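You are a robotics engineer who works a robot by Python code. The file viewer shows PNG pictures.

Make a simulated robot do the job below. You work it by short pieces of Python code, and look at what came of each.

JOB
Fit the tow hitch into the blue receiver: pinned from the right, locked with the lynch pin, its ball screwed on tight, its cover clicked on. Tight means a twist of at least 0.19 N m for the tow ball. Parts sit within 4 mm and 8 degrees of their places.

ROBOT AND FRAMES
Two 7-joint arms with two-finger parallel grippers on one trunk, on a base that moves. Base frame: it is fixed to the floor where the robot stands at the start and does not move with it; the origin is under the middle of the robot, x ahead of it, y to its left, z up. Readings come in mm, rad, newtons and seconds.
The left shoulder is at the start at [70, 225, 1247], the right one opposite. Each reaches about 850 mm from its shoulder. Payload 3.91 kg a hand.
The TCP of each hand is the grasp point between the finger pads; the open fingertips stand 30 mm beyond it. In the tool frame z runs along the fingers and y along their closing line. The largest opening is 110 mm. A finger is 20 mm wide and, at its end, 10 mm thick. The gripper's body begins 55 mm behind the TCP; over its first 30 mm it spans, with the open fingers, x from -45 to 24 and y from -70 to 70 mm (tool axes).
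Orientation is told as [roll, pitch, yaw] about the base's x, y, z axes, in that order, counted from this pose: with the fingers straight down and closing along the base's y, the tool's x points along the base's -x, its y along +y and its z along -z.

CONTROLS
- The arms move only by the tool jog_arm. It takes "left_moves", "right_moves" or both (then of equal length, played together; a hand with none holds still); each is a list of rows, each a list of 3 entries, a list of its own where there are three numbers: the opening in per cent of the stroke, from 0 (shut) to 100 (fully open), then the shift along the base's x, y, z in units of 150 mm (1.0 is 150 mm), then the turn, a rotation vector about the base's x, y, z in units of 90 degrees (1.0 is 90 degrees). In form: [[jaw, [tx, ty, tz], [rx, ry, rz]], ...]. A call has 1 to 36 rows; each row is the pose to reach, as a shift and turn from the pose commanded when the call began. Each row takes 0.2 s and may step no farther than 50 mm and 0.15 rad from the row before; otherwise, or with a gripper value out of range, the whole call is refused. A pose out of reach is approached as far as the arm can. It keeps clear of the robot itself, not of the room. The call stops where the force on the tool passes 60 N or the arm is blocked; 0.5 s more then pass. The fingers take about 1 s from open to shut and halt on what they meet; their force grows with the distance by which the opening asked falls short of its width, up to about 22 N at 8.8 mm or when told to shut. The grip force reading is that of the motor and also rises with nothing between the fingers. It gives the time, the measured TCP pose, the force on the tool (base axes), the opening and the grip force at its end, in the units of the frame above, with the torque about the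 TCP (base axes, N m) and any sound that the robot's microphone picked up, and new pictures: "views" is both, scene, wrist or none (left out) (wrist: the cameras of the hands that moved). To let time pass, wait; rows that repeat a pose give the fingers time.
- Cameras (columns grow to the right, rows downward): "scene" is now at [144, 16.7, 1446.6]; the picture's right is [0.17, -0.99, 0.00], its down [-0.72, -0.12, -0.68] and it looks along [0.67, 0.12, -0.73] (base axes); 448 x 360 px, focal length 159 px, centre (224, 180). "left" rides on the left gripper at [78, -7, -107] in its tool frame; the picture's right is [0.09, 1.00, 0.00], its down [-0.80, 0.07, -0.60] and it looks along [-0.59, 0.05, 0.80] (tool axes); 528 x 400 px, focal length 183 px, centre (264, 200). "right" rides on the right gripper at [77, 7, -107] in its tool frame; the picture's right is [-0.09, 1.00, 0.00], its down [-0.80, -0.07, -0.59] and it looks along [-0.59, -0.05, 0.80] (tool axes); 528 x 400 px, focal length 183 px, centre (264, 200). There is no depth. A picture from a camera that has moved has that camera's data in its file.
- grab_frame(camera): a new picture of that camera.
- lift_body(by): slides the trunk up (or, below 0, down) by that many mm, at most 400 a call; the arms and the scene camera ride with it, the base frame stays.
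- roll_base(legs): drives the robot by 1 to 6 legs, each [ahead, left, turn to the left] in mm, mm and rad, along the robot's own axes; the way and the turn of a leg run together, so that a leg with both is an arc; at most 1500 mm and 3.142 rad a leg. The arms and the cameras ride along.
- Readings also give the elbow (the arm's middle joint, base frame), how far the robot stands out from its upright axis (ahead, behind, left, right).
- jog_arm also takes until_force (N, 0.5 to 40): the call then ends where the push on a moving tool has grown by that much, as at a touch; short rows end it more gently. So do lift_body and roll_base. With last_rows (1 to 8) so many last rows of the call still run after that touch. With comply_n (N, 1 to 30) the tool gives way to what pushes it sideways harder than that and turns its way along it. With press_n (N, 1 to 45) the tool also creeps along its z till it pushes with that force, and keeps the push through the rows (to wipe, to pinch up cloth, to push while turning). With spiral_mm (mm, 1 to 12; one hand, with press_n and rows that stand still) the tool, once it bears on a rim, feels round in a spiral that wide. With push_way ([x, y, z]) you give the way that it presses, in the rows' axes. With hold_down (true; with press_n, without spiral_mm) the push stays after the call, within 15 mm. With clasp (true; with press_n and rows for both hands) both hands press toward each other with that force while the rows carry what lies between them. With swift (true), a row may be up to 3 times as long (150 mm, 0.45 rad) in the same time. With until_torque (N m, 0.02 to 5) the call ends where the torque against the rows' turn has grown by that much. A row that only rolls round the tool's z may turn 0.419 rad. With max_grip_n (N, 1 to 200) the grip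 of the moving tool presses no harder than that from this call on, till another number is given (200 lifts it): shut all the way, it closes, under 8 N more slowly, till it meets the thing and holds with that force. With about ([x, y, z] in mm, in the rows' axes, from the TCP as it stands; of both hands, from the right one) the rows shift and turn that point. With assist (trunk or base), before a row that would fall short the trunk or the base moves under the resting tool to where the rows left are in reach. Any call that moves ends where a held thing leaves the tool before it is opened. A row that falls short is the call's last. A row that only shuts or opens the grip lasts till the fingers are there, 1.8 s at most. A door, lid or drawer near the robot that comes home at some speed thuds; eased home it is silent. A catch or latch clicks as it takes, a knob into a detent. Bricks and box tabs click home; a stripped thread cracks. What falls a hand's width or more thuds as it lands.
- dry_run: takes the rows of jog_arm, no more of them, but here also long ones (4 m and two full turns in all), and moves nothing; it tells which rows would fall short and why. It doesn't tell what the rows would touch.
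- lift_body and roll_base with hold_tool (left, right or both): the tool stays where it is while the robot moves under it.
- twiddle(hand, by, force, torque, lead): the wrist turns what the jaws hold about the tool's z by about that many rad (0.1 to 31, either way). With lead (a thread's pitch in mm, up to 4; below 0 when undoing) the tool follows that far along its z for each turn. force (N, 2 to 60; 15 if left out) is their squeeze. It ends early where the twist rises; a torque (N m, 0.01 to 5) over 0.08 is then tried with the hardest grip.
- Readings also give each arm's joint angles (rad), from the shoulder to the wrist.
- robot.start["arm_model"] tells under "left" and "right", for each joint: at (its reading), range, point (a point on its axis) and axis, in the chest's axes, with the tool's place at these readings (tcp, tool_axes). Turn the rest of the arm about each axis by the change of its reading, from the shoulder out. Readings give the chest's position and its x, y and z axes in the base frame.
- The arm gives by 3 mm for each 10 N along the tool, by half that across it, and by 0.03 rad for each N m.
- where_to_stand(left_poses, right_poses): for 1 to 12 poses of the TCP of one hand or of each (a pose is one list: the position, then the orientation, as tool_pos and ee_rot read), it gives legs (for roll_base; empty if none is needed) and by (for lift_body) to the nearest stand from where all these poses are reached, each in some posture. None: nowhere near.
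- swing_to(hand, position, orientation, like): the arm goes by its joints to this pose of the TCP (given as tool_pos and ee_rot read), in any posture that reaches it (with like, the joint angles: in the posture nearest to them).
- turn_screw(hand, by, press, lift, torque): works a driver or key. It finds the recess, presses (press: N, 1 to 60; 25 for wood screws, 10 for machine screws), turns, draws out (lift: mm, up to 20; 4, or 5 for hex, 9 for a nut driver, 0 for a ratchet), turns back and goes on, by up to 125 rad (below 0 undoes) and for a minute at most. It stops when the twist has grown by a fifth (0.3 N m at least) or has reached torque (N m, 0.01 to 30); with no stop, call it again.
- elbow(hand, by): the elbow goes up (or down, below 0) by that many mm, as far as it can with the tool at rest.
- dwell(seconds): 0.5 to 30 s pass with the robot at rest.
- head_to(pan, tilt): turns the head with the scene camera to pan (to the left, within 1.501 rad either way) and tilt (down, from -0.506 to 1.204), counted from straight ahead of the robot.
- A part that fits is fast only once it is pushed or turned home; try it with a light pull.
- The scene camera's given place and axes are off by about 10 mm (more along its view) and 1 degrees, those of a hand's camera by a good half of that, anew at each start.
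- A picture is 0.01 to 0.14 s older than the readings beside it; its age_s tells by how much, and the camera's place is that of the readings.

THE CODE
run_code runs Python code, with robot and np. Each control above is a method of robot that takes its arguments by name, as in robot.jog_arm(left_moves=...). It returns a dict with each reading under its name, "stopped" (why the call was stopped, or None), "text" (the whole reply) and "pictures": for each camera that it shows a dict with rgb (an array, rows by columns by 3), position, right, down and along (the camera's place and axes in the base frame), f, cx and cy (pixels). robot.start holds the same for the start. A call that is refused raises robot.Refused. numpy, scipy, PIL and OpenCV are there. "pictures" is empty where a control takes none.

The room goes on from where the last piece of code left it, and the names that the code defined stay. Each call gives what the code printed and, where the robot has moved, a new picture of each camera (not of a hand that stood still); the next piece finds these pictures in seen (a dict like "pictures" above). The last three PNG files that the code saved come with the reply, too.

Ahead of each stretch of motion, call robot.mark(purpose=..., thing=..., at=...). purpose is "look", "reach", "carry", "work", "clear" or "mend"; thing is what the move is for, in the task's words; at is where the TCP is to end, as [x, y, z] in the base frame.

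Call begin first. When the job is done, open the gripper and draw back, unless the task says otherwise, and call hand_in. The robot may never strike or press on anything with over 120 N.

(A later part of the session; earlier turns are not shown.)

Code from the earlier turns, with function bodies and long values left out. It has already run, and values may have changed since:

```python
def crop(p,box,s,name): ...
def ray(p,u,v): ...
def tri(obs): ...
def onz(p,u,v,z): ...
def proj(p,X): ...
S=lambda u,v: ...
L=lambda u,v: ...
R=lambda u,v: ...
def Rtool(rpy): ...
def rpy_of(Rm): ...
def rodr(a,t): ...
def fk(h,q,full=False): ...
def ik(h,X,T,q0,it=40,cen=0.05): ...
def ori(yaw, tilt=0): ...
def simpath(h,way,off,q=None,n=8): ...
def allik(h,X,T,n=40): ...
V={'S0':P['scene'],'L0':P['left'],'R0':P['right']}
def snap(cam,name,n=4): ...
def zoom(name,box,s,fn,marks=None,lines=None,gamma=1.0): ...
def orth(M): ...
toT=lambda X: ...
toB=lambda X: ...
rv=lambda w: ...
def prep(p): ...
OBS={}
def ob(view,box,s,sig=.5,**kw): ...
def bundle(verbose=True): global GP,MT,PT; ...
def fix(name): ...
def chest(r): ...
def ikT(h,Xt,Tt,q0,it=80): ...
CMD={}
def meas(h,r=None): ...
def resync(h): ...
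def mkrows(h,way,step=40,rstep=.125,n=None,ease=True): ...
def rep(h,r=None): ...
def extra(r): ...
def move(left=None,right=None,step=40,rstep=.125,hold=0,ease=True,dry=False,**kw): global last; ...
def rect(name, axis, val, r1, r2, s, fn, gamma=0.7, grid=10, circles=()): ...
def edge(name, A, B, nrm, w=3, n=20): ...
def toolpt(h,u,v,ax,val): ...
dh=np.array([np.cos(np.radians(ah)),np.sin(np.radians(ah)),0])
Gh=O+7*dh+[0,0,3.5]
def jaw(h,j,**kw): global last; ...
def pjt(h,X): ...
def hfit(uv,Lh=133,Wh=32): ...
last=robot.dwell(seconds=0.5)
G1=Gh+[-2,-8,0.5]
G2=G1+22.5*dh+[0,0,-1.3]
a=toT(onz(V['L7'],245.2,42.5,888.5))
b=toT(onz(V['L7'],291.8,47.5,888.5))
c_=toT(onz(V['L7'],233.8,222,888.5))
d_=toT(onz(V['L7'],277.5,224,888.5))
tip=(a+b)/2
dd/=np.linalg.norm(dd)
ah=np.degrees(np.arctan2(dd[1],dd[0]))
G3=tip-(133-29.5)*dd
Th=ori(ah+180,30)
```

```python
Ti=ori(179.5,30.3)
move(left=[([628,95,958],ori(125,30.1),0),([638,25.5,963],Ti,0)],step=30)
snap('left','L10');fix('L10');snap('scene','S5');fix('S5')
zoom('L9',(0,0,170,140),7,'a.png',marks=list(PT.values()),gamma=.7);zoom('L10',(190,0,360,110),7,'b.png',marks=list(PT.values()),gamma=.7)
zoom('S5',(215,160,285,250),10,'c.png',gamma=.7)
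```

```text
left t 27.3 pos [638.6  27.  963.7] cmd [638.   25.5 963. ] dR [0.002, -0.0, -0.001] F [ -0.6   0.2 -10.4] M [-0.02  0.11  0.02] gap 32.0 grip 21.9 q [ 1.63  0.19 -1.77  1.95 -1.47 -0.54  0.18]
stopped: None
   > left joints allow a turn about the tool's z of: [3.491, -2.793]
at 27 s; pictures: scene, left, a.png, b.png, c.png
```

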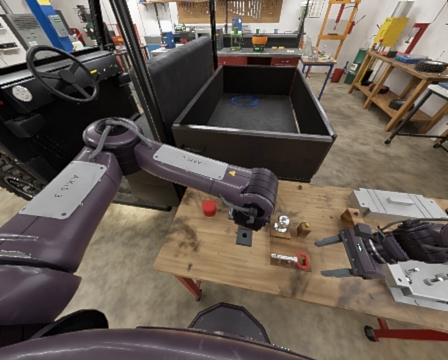

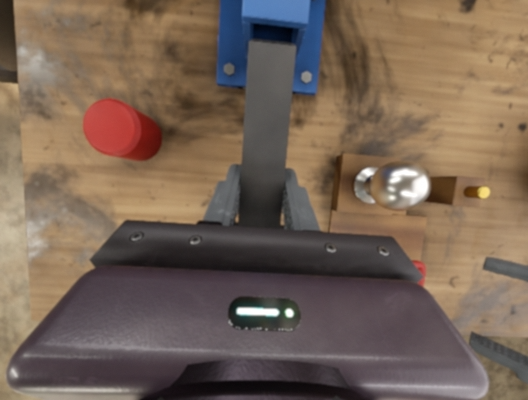

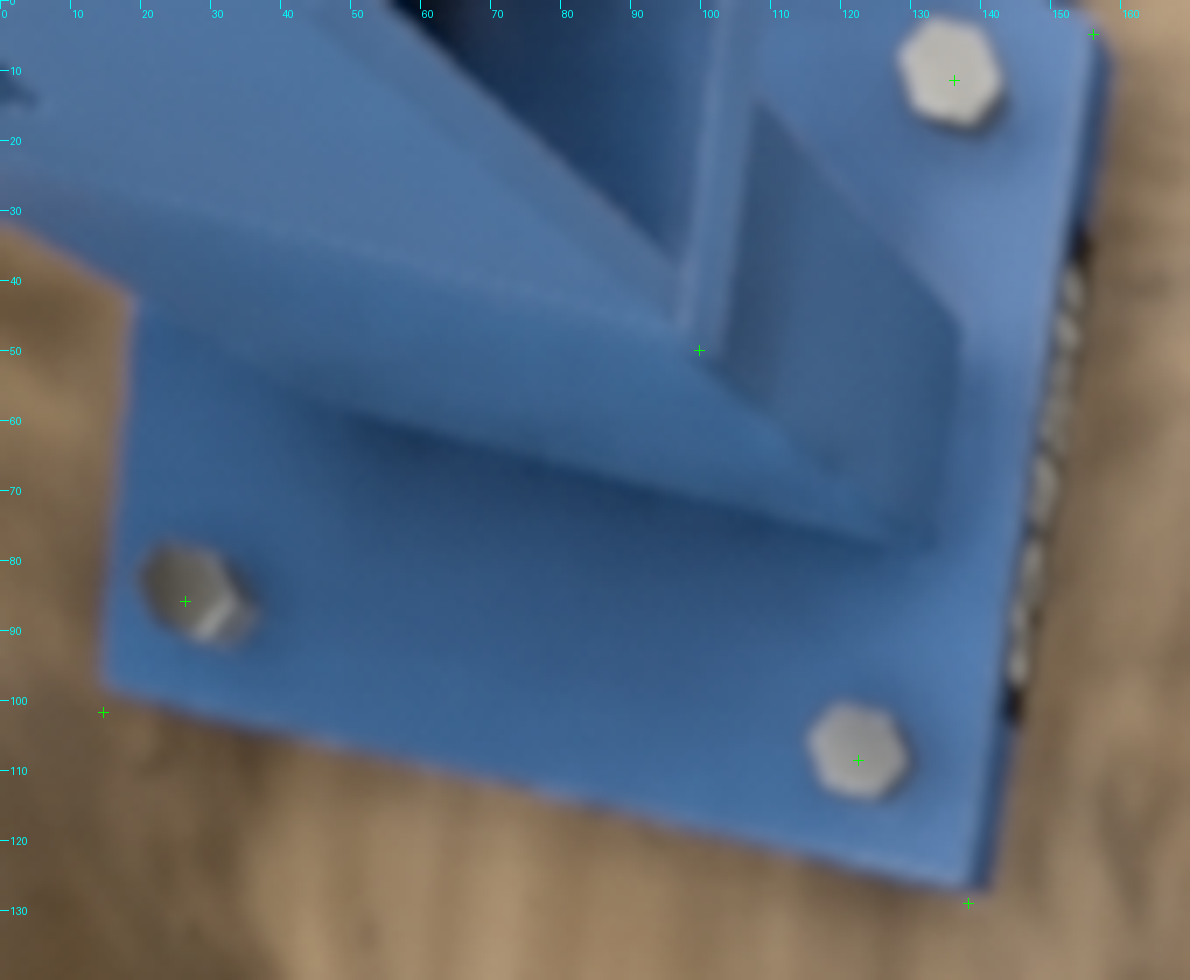

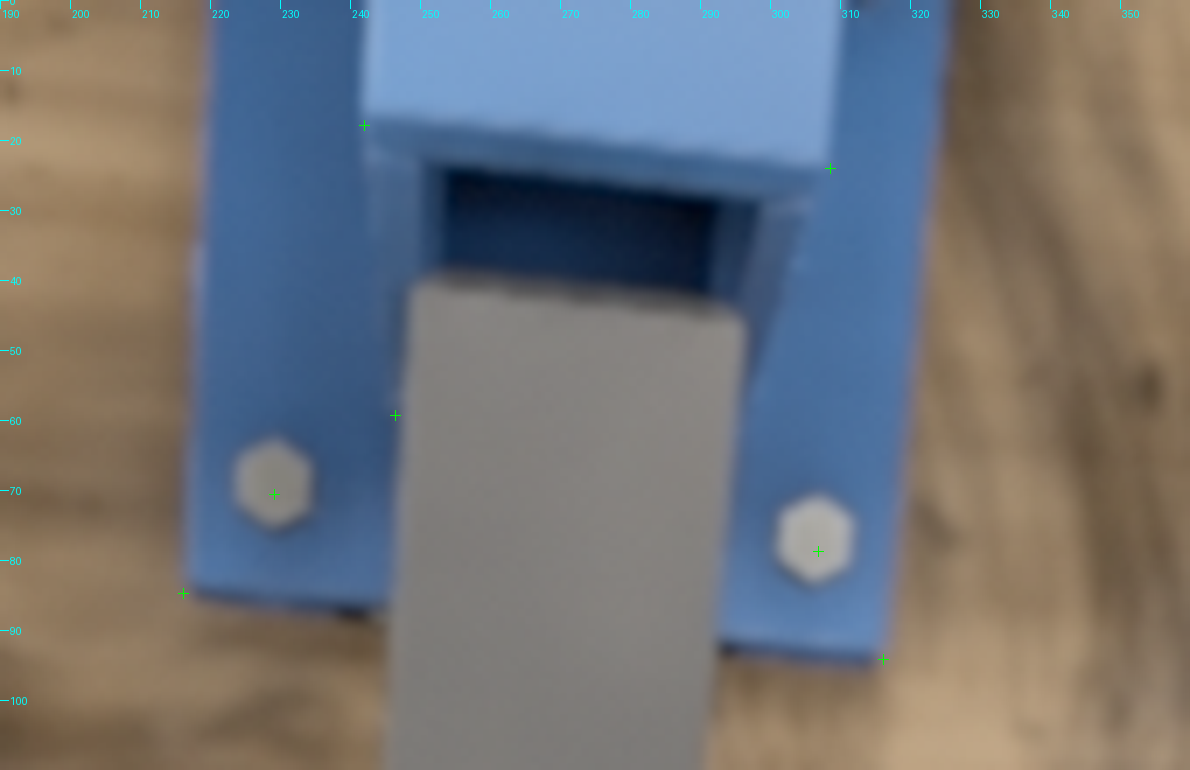

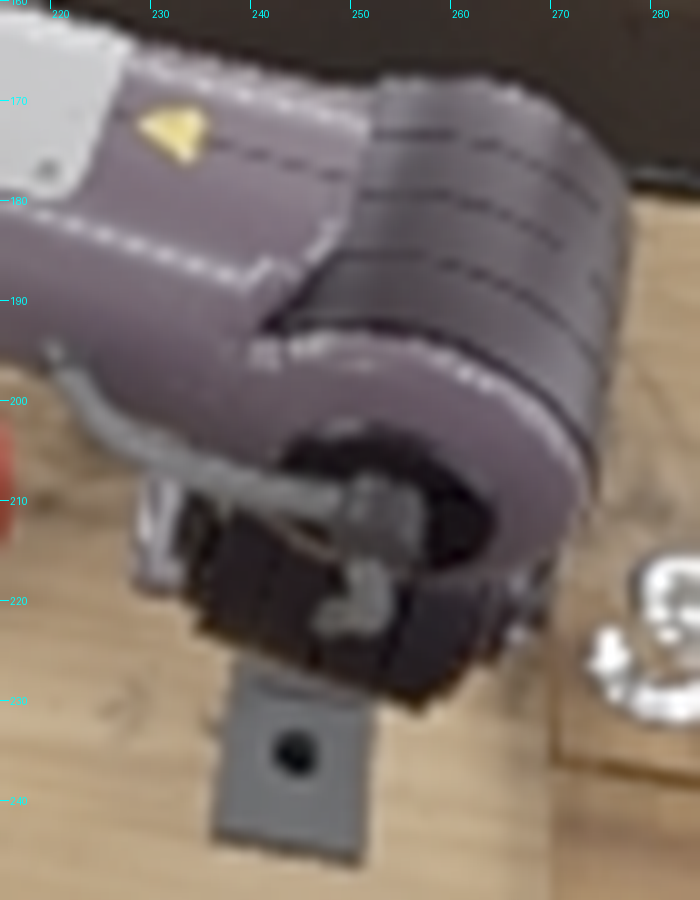

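```python
ob('L9',(0,0),7,.35,s_nr=(951,70),s_nl=(857,750),s_fl=(182,586),b_fl=(101,687),b_nl=(968,890),b_nr=(1097,22))
ob('L10',(190,0),7,.35,r_tfl=(362,115),r_tfr=(830,168),s_nl=(274,483),s_nr=(815,539),b_nl=(184,590),b_nr=(884,654))
del OBS[('R2','s_nr')]
ob('R2',(220,0),5,.6,s_nr=(1171,66))
zoom('L10',(320,140,510,230),7,'a.png',marks=list(PT.values()),gamma=.8)
zoom('L10',(70,85,180,175),8,'b.png',marks=list(PT.values()),gamma=.8)
bundle()
```

```text
left grip res 0.9713476855284853
right grip res 0.6382227126062219
L0 rms 0.44 [-0.12 -0.18  0.26 -0.59  0.02 -1.05] [('sr_f', [0.3, 1.5])]
L1 rms 0.30 [-0.29 -0.04  0.09  0.05  0.49  0.07] []
L10 rms 0.19 [-0.1  -0.36  0.   -0.21  0.38 -0.47] []
L2 rms 0.56 [-0.12 -0.19  0.05 -0.17 -0.28 -0.26] [('cover', [1.1, 1.0]), ('k1', [-0.5, 1.4])]
L9 rms 0.12 [-0.1   0.75 -0.02  0.02  0.12  1.5 ] []
R0 rms 0.34 [ 0.03  0.21  0.22  0.81 -0.11 -0.29] []
R1 rms 0.26 [ 0.27 -0.13 -0.37 -0.87 -0.01 -0.29] []
R2 rms 0.33 [ 0.42  0.04 -0.24 -0.2  -0.33 -0.33] [('sh_f', [0.4, 1.3])]
S0 rms 0.29 [-0.09  0.18  0.02  0.57  0.31  0.8 ] []
S1 rms 0.26 [ 0.02 -0.09  0.1  -0.33 -0.38 -0.15] []
S2 rms 0.22 [ 0.05 -0.08 -0.08 -0.2   0.08 -0.42] []
S3 rms 0.23 [ 0.07  0.02 -0.04  0.14 -0.07 -0.29] []
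[[-1.81  2.68 -1.51  8.22 -3.4   2.02]
 [ 5.04  3.88 -1.81 -0.29  0.88  8.5 ]
 [ 0.06 -1.02  4.88 -2.67 -1.79 18.7 ]] [  9.1   55.02  29.27  23.04 -63.55  24.84  45.37]
b_fl [882.   83.4 864.3]
b_nl [761.   84.7 864.3]
b_nr [759.9 -35.4 864.3]
ball [ 646.5 -101.1  939.5]
blk_nl [619.5 -69.1 876.5]
blk_nr [ 618.5 -138.8  875.2]
cover [692.6 178.4 900.3]
hole [549.1 159.  874.3]
k1 [614.1  46.8 859.2]
k2 [475.3 195.5 859.2]
knot [ 887.3 -216.2  859.2]
lynch [ 652.  -184.3  931.1]
n_sh_f [653.2  38.3 888.8]
n_sh_n [622.3  34.1 888.8]
n_sr_n [604.5 164.3 888.8]
pinhole [543.5 -82.3 894.3]
pintip [543.9 -66.1 891.1]
pl_fl [568.2 190.9 872.6]
pl_nl [520.9 182.5 872.3]
post_nl [ 638.9 -169.4  915.6]
post_nr [ 639.6 -199.6  913. ]
r_bfl [754.9  45.4 924.9]
r_tbl [861.3  46.  965.4]
r_tbr [862.6  -0.9 965.3]
r_tfl [754.9  46.2 965.2]
r_tfr [754.8   2.3 965. ]
s_fl [865.6  68.2 869.9]
s_fr [862.8 -20.9 870. ]
s_nl [775.2  69.4 870. ]
s_nr [774.2 -20.7 870. ]
sh_f [595.   -8.3 888.8]
sh_n [564.5 -12.9 888.9]
shole_n [556.4  34.5 871.7]
sr_f [571.4 122.7 888.8]
sr_n [540.8 117.  888.8]
at 27 s; pictures: a.png, b.png
```

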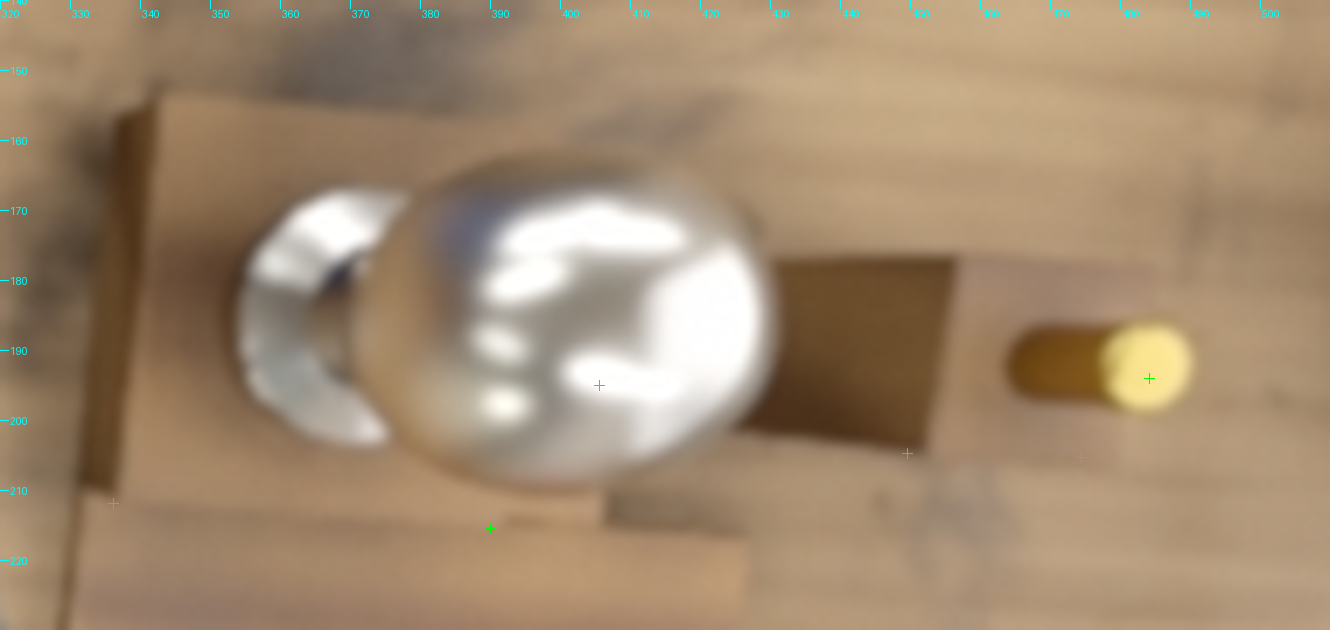

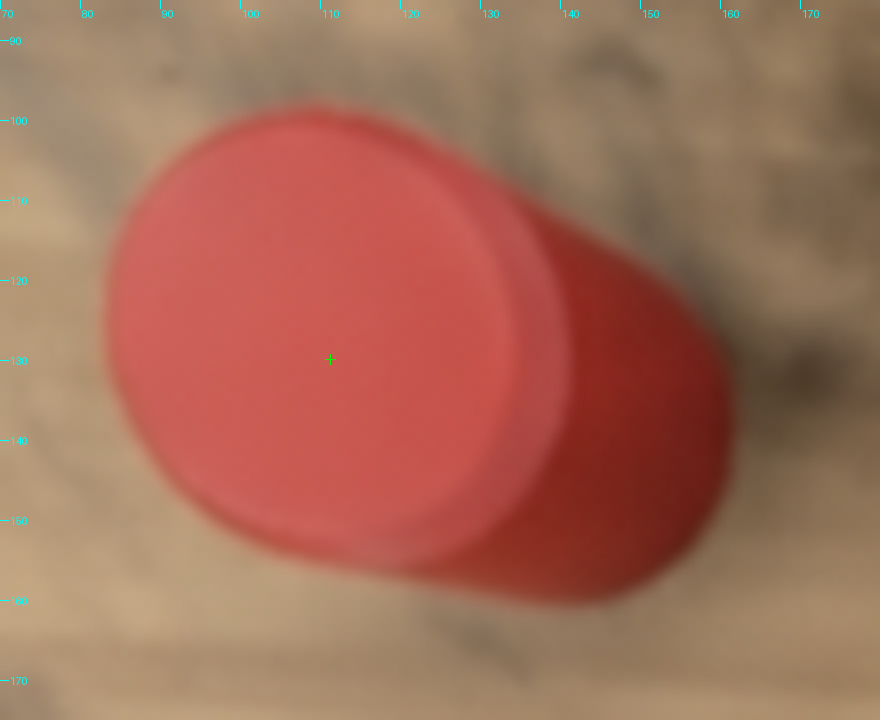

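```python
a=toT(onz(V['L10'],190+411/7,286/7,961));b=toT(onz(V['L10'],190+748/7,320/7,961));print(a,b,(a+b)/2,np.linalg.norm(a-b))
for u in [660,690,720]:
    print(u,25+16+edge('L10',[u,41,961],[u+18,41,961],[0,1,0]),9+edge('L10',[u,9,961],[u+18,9,961],[0,1,0]))
print('recv',46+edge('L10',[757,46,965],[765,46,965],[0,1,0]),2+edge('L10',[757,2,965],[765,2,965],[0,1,0]))
print(toT(V['L10']['X']),toT(V['L8']['X']),toT(V['L9']['X']))
```

```text
[743.72  41.28 961.  ] [743.62   8.34 961.  ] [743.67  24.81 961.  ] 32.942336564486375
660 41.8 9.9
690 41.75 9.45
720 41.5 8.8
recv 46.3 2.55
[639.58  26.62 963.92] [624.27 131.86 891.88] [624.22 122.12 937.03]
at 27 s; pictures: none, as the robot has not moved
```

```python
robot.mark(purpose="carry",thing="tow hitch",at=toB([726,24.2,961.2]).tolist())
move(left=[([644,25.0,961.2],Ti,0),([726,24.2,961.2],Ti,0)],step=6,until_force=12)
snap('left','L11');fix('L11');zoom('L11',(190,0,360,230),5,'a.png',marks=list(PT.values()),gamma=.7)
```

```text
left t 31.4 pos [726.5  23.8 960.9] cmd [726.   24.2 961.2] dR [0.002, -0.0, -0.001] F [  1.9   0.7 -11.2] M [-0.02  0.1   0.03] gap 32.0 grip 21.9 q [ 1.77  0.16 -1.95  1.69 -1.17 -0.38 -0.08]
stopped: None
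   > left joints allow a turn about the tool's z of: [3.316, -3.142]
at 31 s; pictures: scene, left, a.png
```

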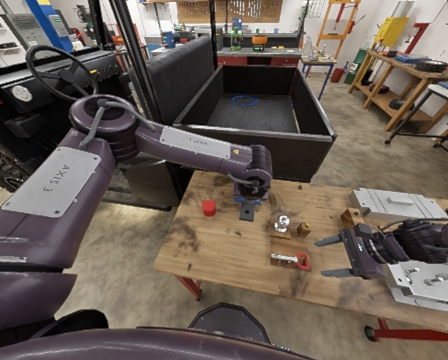

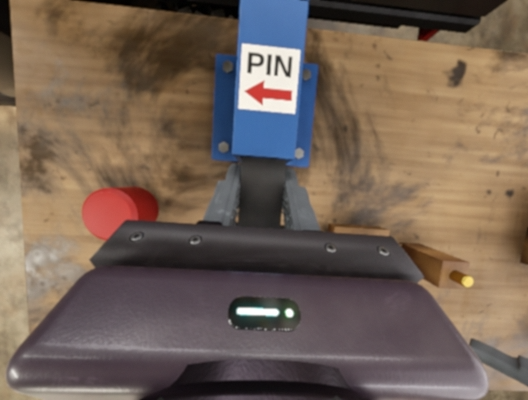

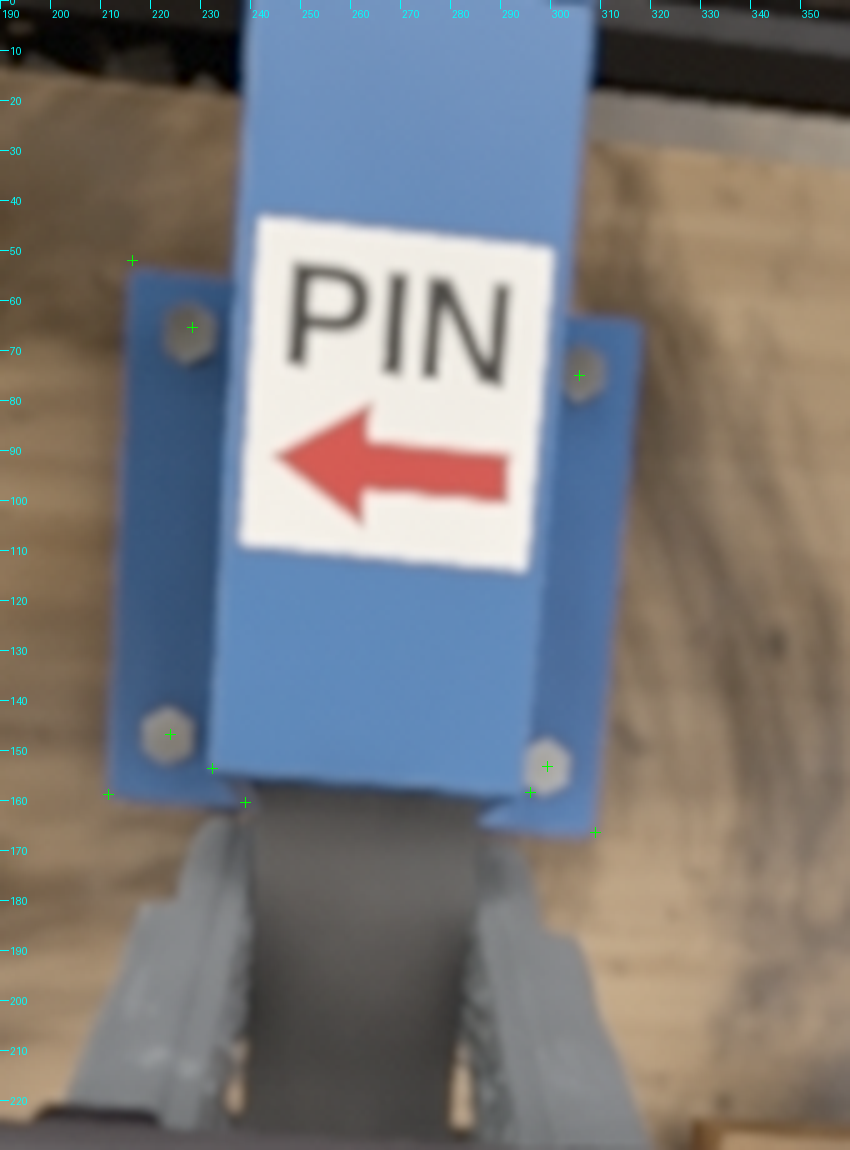

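```python
robot.mark(purpose="work",thing="tow hitch",at=toB([722,24.2,961]).tolist())
jaw('left',36)
move(left=[([700,24.5,960.2],Ti,36)],step=14)
jaw('left',0)
snap('left','L12');fix('L12')
move(left=[([704,24.5,961.5],Ti,0),([726,24.2,961.5],Ti,0)],step=2.5,until_force=18)
snap('left','L13');fix('L13')
rect('L12','z',958,(60,-10),(770,680),9,'a.png',grid=5);rect('L13','z',959,(60,-10),(770,680),9,'b.png',grid=5)
```

```text
left t 32.4 pos [726.6  23.6 961.2] cmd [726.   24.2 961.2] dR [0.002, -0.0, -0.001] F [-0.4  0.8 -0.7] M [-0.02 -0.    0.02] gap 40.0 grip 0.0 q [ 1.77  0.16 -1.95  1.69 -1.17 -0.37 -0.08]
None
   > left_mean force: [-0.09, 0.03, -3.0]
   > right_mean force: [0.08, -0.11, 0.11]
   > left joints allow a turn about the tool's z of: [3.316, -3.142]
left t 33.6 pos [700.2  24.1 960.3] cmd [700.   24.5 960.2] dR [0.002, -0.001, 0.0] F [ 1.6 -0.5  0.8] M [-0.   -0.02  0.03] gap 40.0 grip 0.0 q [ 1.77  0.17 -1.93  1.77 -1.21 -0.41  0.  ]
stopped: None
   > left joints allow a turn about the tool's z of: [3.316, -3.142]
left t 34.8 pos [699.9  24.2 960.6] cmd [700.   24.5 960.2] dR [0.002, -0.001, -0.001] F [2.6 1.3 0.8] M [-0.03 -0.07  0.06] gap 32.1 grip 21.8 q [ 1.77  0.16 -1.93  1.77 -1.22 -0.41  0.01]
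None
   > left_mean force: [2.24, 0.61, 0.35]
   > right_mean force: [0.14, -0.02, 0.13]
   > left joints allow a turn about the tool's z of: [3.316, -3.142]
left t 37.4 pos [721.6  21.9 961.6] cmd [726.   24.2 961.5] dR [0.001, 0.007, -0.0] F [-11.4   2.4   1. ] M [-0.1   0.08  0.13] gap 32.1 grip 21.8 q [ 1.78  0.16 -1.96  1.69 -1.16 -0.36 -0.07]
stopped: None
   > left joints allow a turn about the tool's z of: [3.316, -3.142]
at 37 s; pictures: scene, left, a.png, b.png
```

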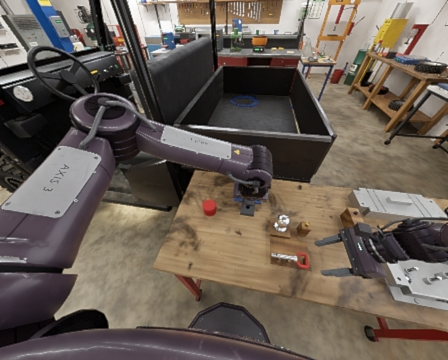

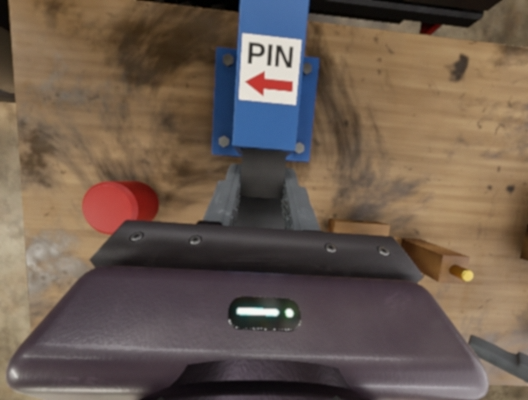

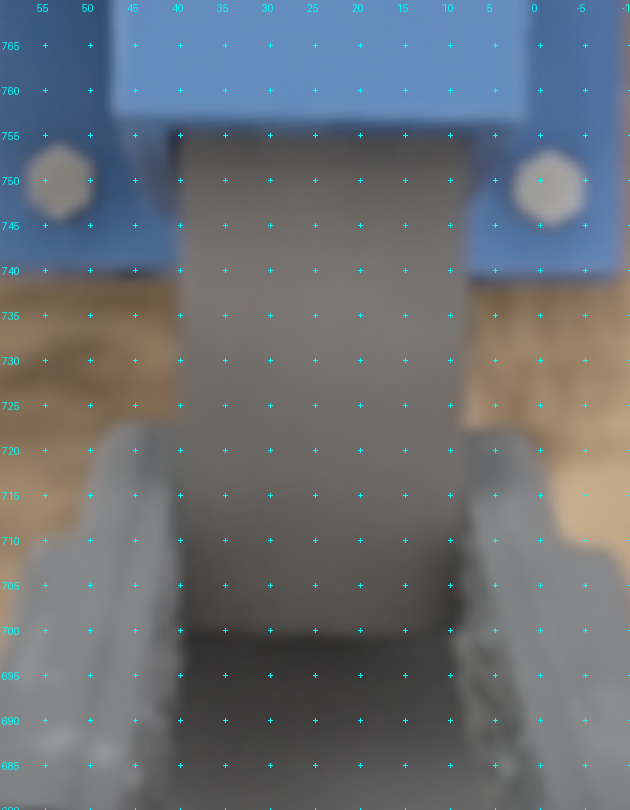

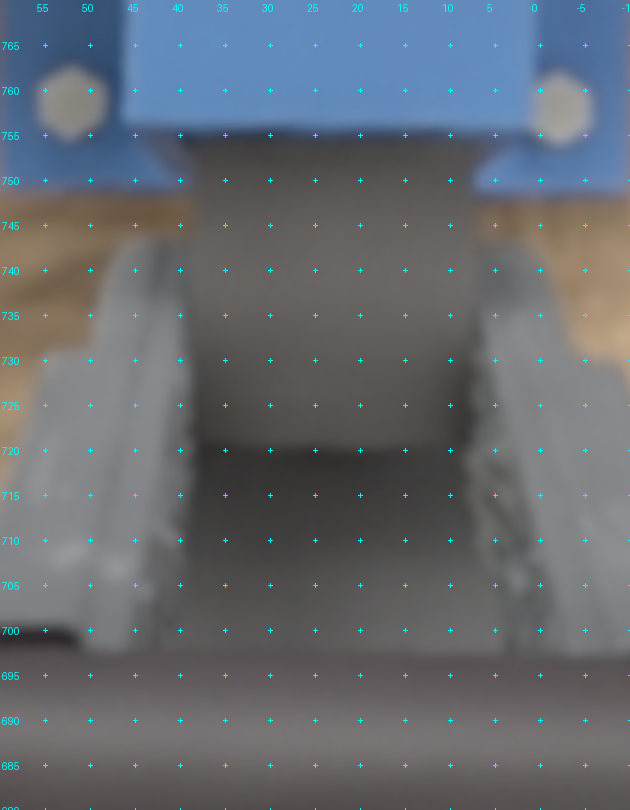

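```python
ob('L10',(320,140),7,.35,lynch=(1148,366),blk_nl=(117,493),blk_nr=(503,516),post_nl=(924,453),post_fl=(957,257))
ob('L11',(190,0),5,.35,r_tfl=(207,771),r_tfr=(526,797),s_nl=(167,736),s_nr=(546,767),s_fl=(189,330),s_fr=(580,372),b_fl=(127,267),b_nl=(105,797),b_nr=(594,836),lab_bl=(258,214),lab_br=(555,249),lab_fl=(238,545),lab_fr=(528,573))
ob('L1',(60,80),9,.4,lab_fr=(172,635),lab_fl=(355,652),lab_bl=(428,820),lab_br=(255,808))
OBS.pop(('L10','blk_nr'))
bundle(False)
for k in ['lynch','pinhole','pintip','r_tfl','r_tfr','lab_fr','lab_fl','lab_bl','lab_br','s_nl','s_nr','s_fl','s_fr','post_nl','post_fl','blk_nl']:print(k,toT(PT[k]).round(1))
print(MT['right'][0],MT['left'][0])
snap('right','R5');fix('R5');rep('right');print(toT(V['R5']['X']))
rect('R5','z',888.5,(-55,-195),(575,515),9,'a.png',grid=5)
```

```text
lynch [ 652.3 -184.3  930.9]
pinhole [543.5 -82.3 894.4]
pintip [543.9 -66.1 891.1]
r_tfl [754.9  46.5 965.3]
r_tfr [754.6   2.6 965.2]
lab_fr [783.3   5.1 967.3]
lab_fl [784.6  43.7 965.3]
lab_bl [826.5  43.3 964.1]
lab_br [824.4   4.6 966.2]
s_nl [775.3  69.7 869.8]
s_nr [774.3 -20.7 869.9]
s_fl [865.6  68.5 869.8]
s_fr [864.3 -21.4 869.8]
post_nl [ 638.1 -169.7  917.6]
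post_fl [ 667.1 -169.2  918.3]
blk_nl [619.7 -69.3 876.6]
[  82.06   10.93 -108.9 ] [  75.12   -4.4  -108.63]
right t 37.4 pos [ 539.8 -214.7  957.5] cmd [ 544.  -214.   955.2] dR [0.006, -0.001, -0.001] F [ 0.5 -0.  -0.6] M [0.02 0.   0.  ] gap 71.0 grip 0.1 q [ 2.02  1.61 -2.24  2.19 -1.05  0.36 -2.52]
[ 539.8  -214.52  957.29]
at 37 s; pictures: a.png
```

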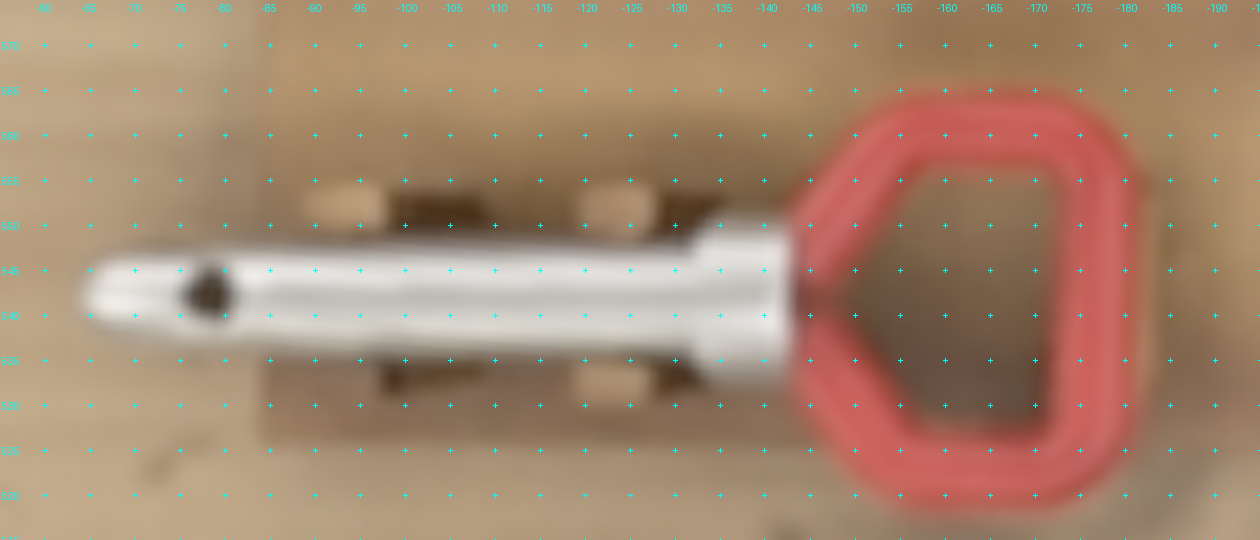

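```python
Tc=ori(180,30);Wl=np.array([684,178,985.])
robot.mark(purpose="clear",thing="tow hitch",at=toB(Wl).tolist())
move(left=[([723,24.2,961.2],Ti,40)],ease=False,hold=3)
move(left=[([705,28,1005],Ti,50),([690,100,1008],Tc,65),(Wl,Tc,65)],step=40)
CMD['right'][0]=np.array([541.0,-214.8,957.0])
Tp=ori(-90.6,35);Gp=np.array([542.8,-164.5,888.5])-14*Tp[:,2]
robot.mark(purpose="reach",thing="hitch pin",at=toB(Gp).tolist())
move(right=[(Gp,Tp,54)],step=22)
snap('right','R6');fix('R6');snap('left','L14');fix('L14')
rect('R6','z',888.5,(-55,-195),(585,505),9,'a.png',grid=5)
rect('L14','v',46,(850,700),(975,910),8,'b.png',grid=5)
```

```text
left t 38.5 pos [723.8  24.8 961.6] cmd [723.   24.2 961.2] dR [0.003, 0.001, -0.003] F [ 0.7 -0.5 -0.5] M [ 0.01 -0.02 -0.02] gap 43.9 grip 0.0 q [ 1.78  0.16 -1.96  1.7  -1.16 -0.37 -0.06]
stopped: None
   > left_mean force: [-1.65, -0.21, 0.12]
   > right_mean force: [0.0, -0.11, -0.11]
   > left joints allow a turn about the tool's z of: [3.316, -3.142]
left t 40.3 pos [682.3 177.2 983.1] cmd [684. 178. 985.] dR [0.003, 0.005, -0.004] F [-0.2  0.5 -1. ] M [ 0.    0.02 -0.04] gap 71.3 grip 0.0 q [ 1.9   0.71 -2.03  2.13 -1.13 -0.42 -0.23]
stopped: None
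   > left joints allow a turn about the tool's z of: [2.967, -3.316]
right t 41.7 pos [ 543.4 -172.9  899.8] cmd [ 542.7 -172.5  900. ] dR [0.0, 0.005, 0.005] F [ 0.3 -0.6  0.1] M [0.   0.02 0.  ] gap 60.0 grip 0.0 q [ 1.7   1.42 -2.18  2.16 -0.76  0.23 -2.45]
stopped: None
   > right joints allow a turn about the tool's z of: [5.411, -0.524]
at 42 s; pictures: scene, right, left, a.png, b.png
```

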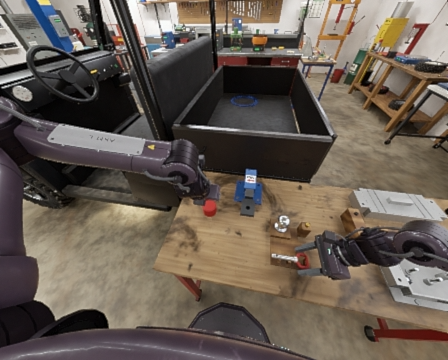

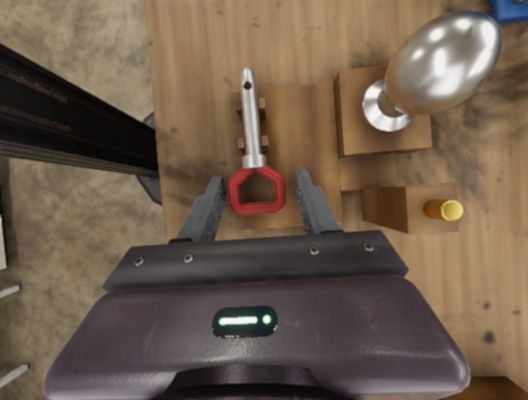

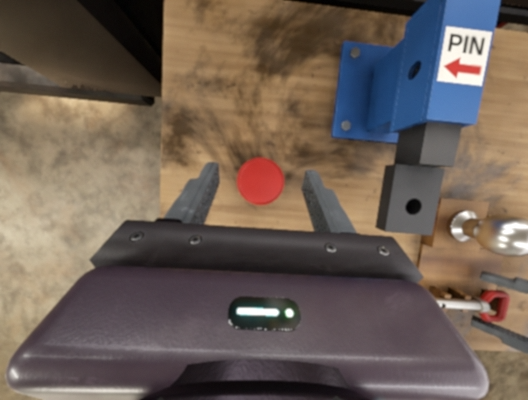

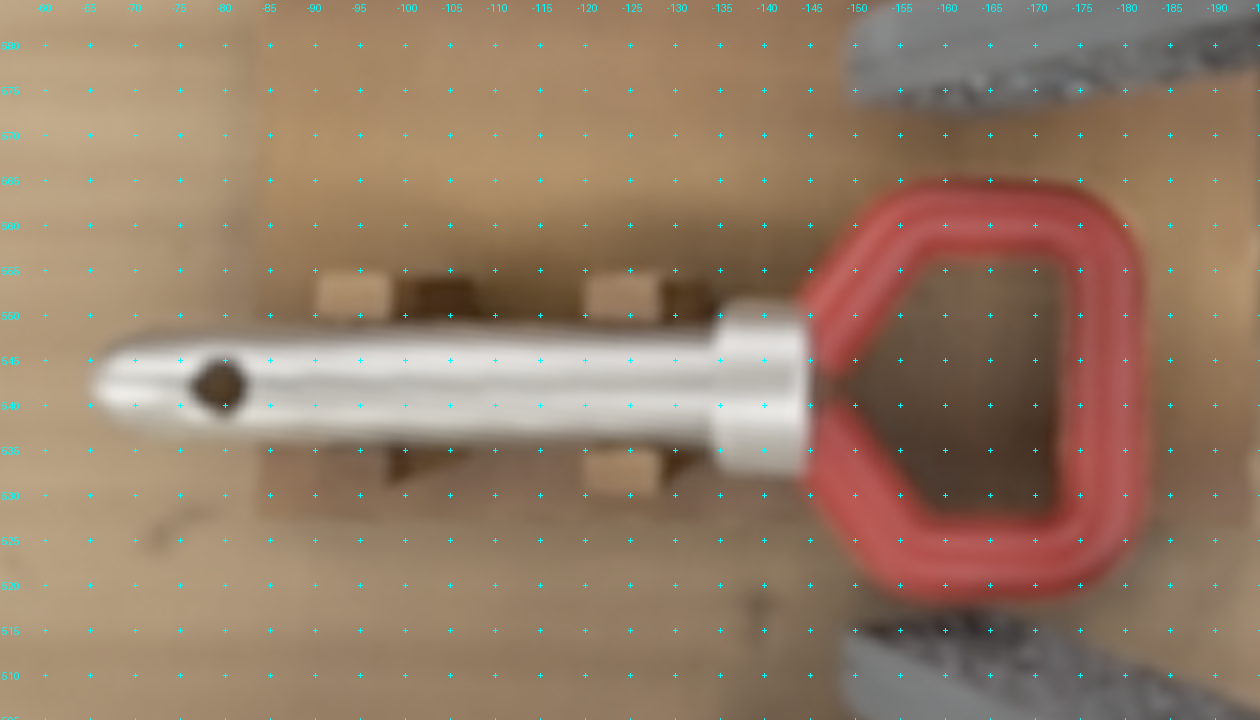

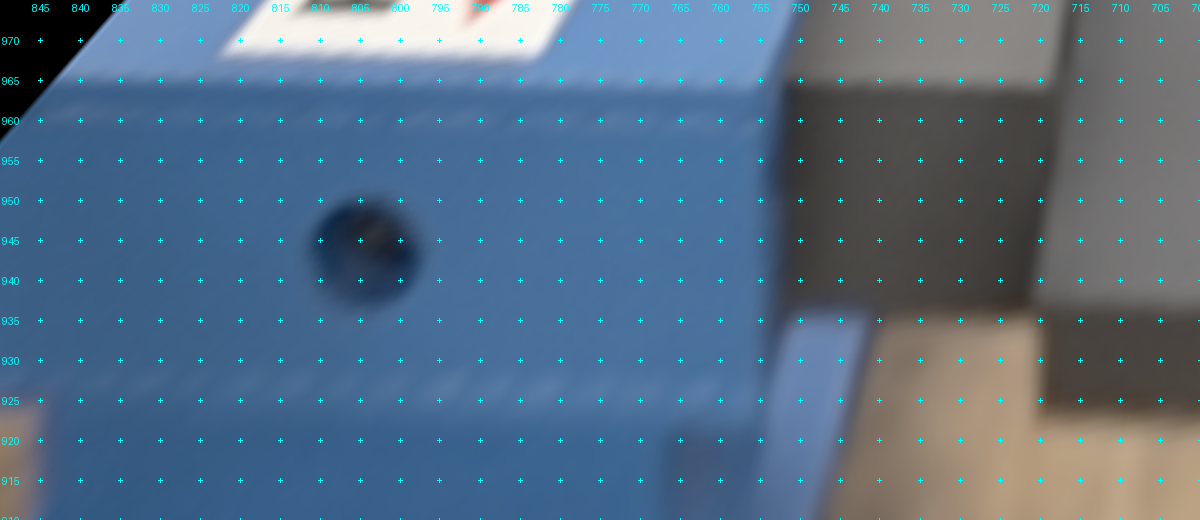

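```python
Gp=Gp+[-1.3,0,0]
move(right=[(Gp,Tp,0)],ease=False,hold=4)
snap('right','R7');fix('R7')
Pp=np.array([803.0,-108,943.3])-14*Tp[:,2]
robot.mark(purpose="carry",thing="hitch pin",at=toB(Pp+[0,78,0]).tolist())
assert 38<last['right_finger_gap']<48
move(right=[(Gp+[0,0,35],Tp,0),([590,-160,1008],Tp,0),([720,-130,1010],Tp,0),(Pp,Tp,0)],step=36)
snap('right','R8');fix('R8');snap('scene','S6');fix('S6');snap('left','L15');fix('L15')
zoom('R7',(190,0,340,230),5,'a.png');zoom('R8',(170,0,340,230),5,'b.png',marks=list(PT.values()),gamma=.7)
```

```text
right t 42.9 pos [ 543.  -171.4  899.4] cmd [ 541.4 -172.5  900. ] dR [0.003, 0.005, 0.004] F [-0.9 -0.3 -0.4] M [-0.07 -0.02 -0.04] gap 45.9 grip 21.9 q [ 1.7   1.43 -2.18  2.17 -0.76  0.23 -2.46]
stopped: None
   > left_mean force: [0.05, -0.01, 0.03]
   > right_mean force: [0.51, 0.07, 0.18]
   > right joints allow a turn about the tool's z of: [5.411, -0.524]
right t 45.8 pos [ 802.9 -117.8  953.3] cmd [ 802.9 -116.   954.8] dR [0.003, -0.0, 0.001] F [-0.1 -0.9 -2.1] M [-0.06 -0.01 -0.03] gap 45.9 grip 22.9 q [ 1.67  0.66 -1.99  1.24 -0.82  0.66 -2.35]
stopped: None
   > right joints allow a turn about the tool's z of: [5.76, -1.047]
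at 46 s; pictures: scene, right, a.png, b.png
```

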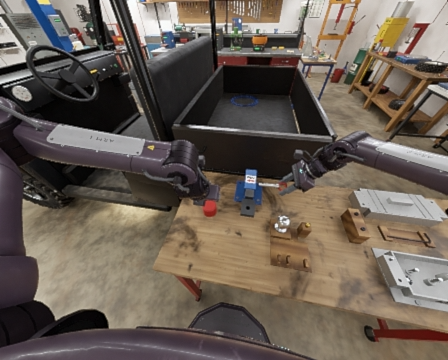

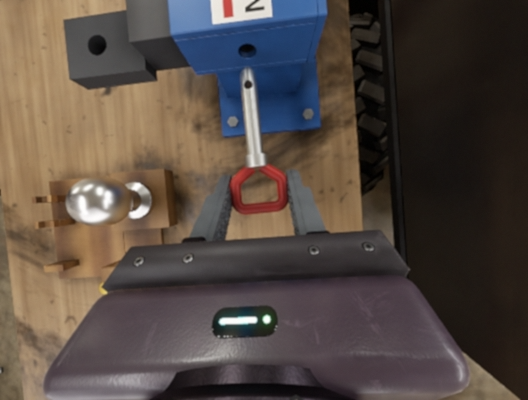

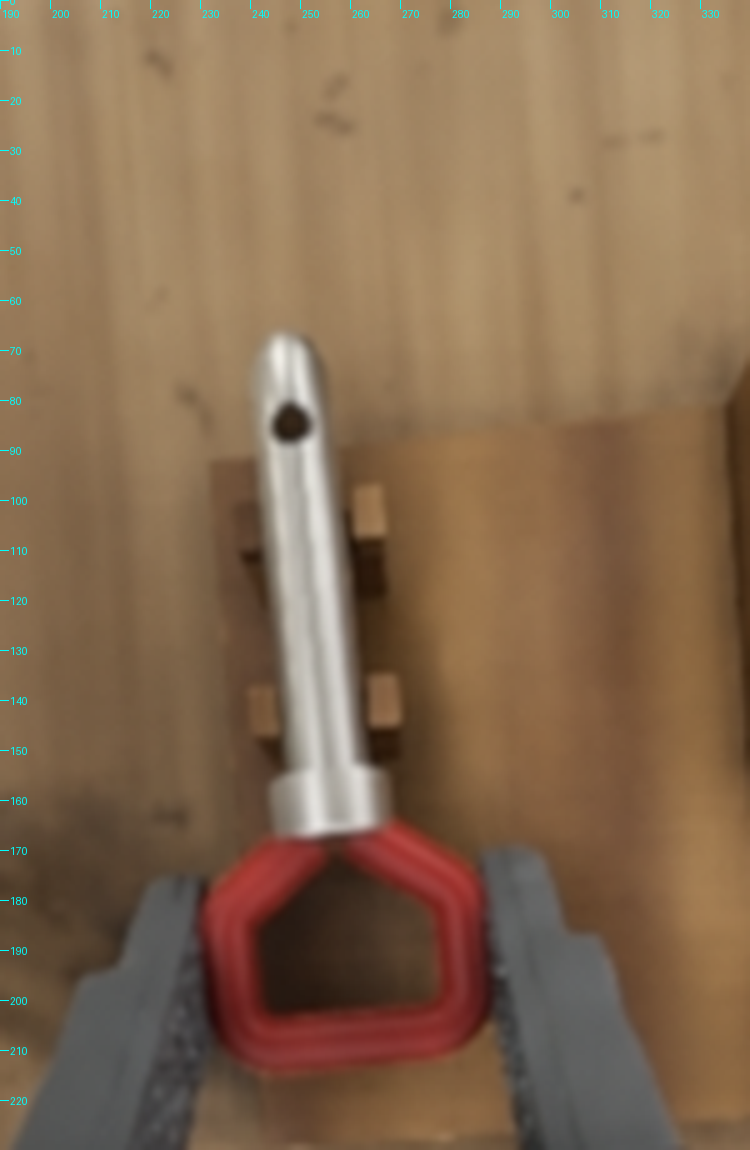

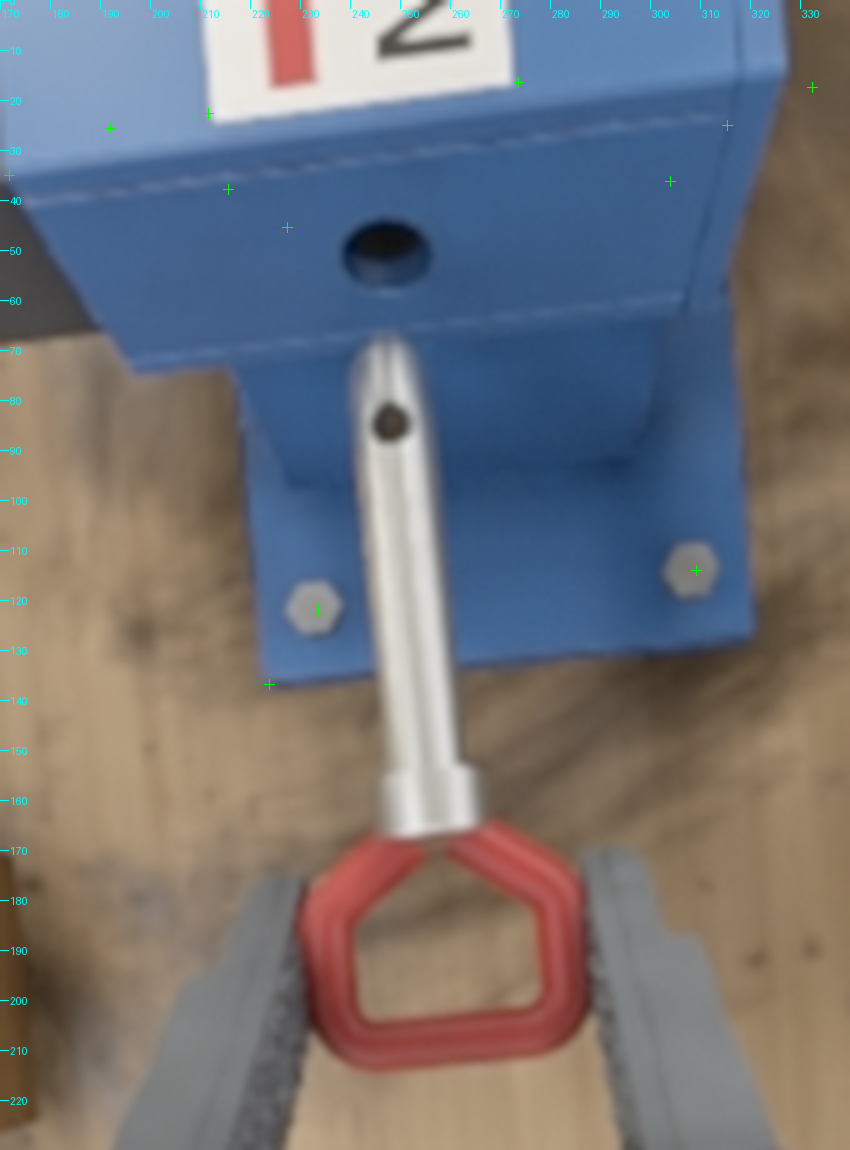

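```python
zoom('L14',(410,255,528,345),10,'a.png',marks=list(PT.values()),gamma=.9)
zoom('L14',(320,20,500,240),5,'b.png',marks=list(PT.values()),gamma=.7)
zoom('R6',(320,0,528,240),5,'c.png',marks=list(PT.values()),gamma=.8)
```

```text
at 46 s; pictures: a.png, b.png, c.png
```

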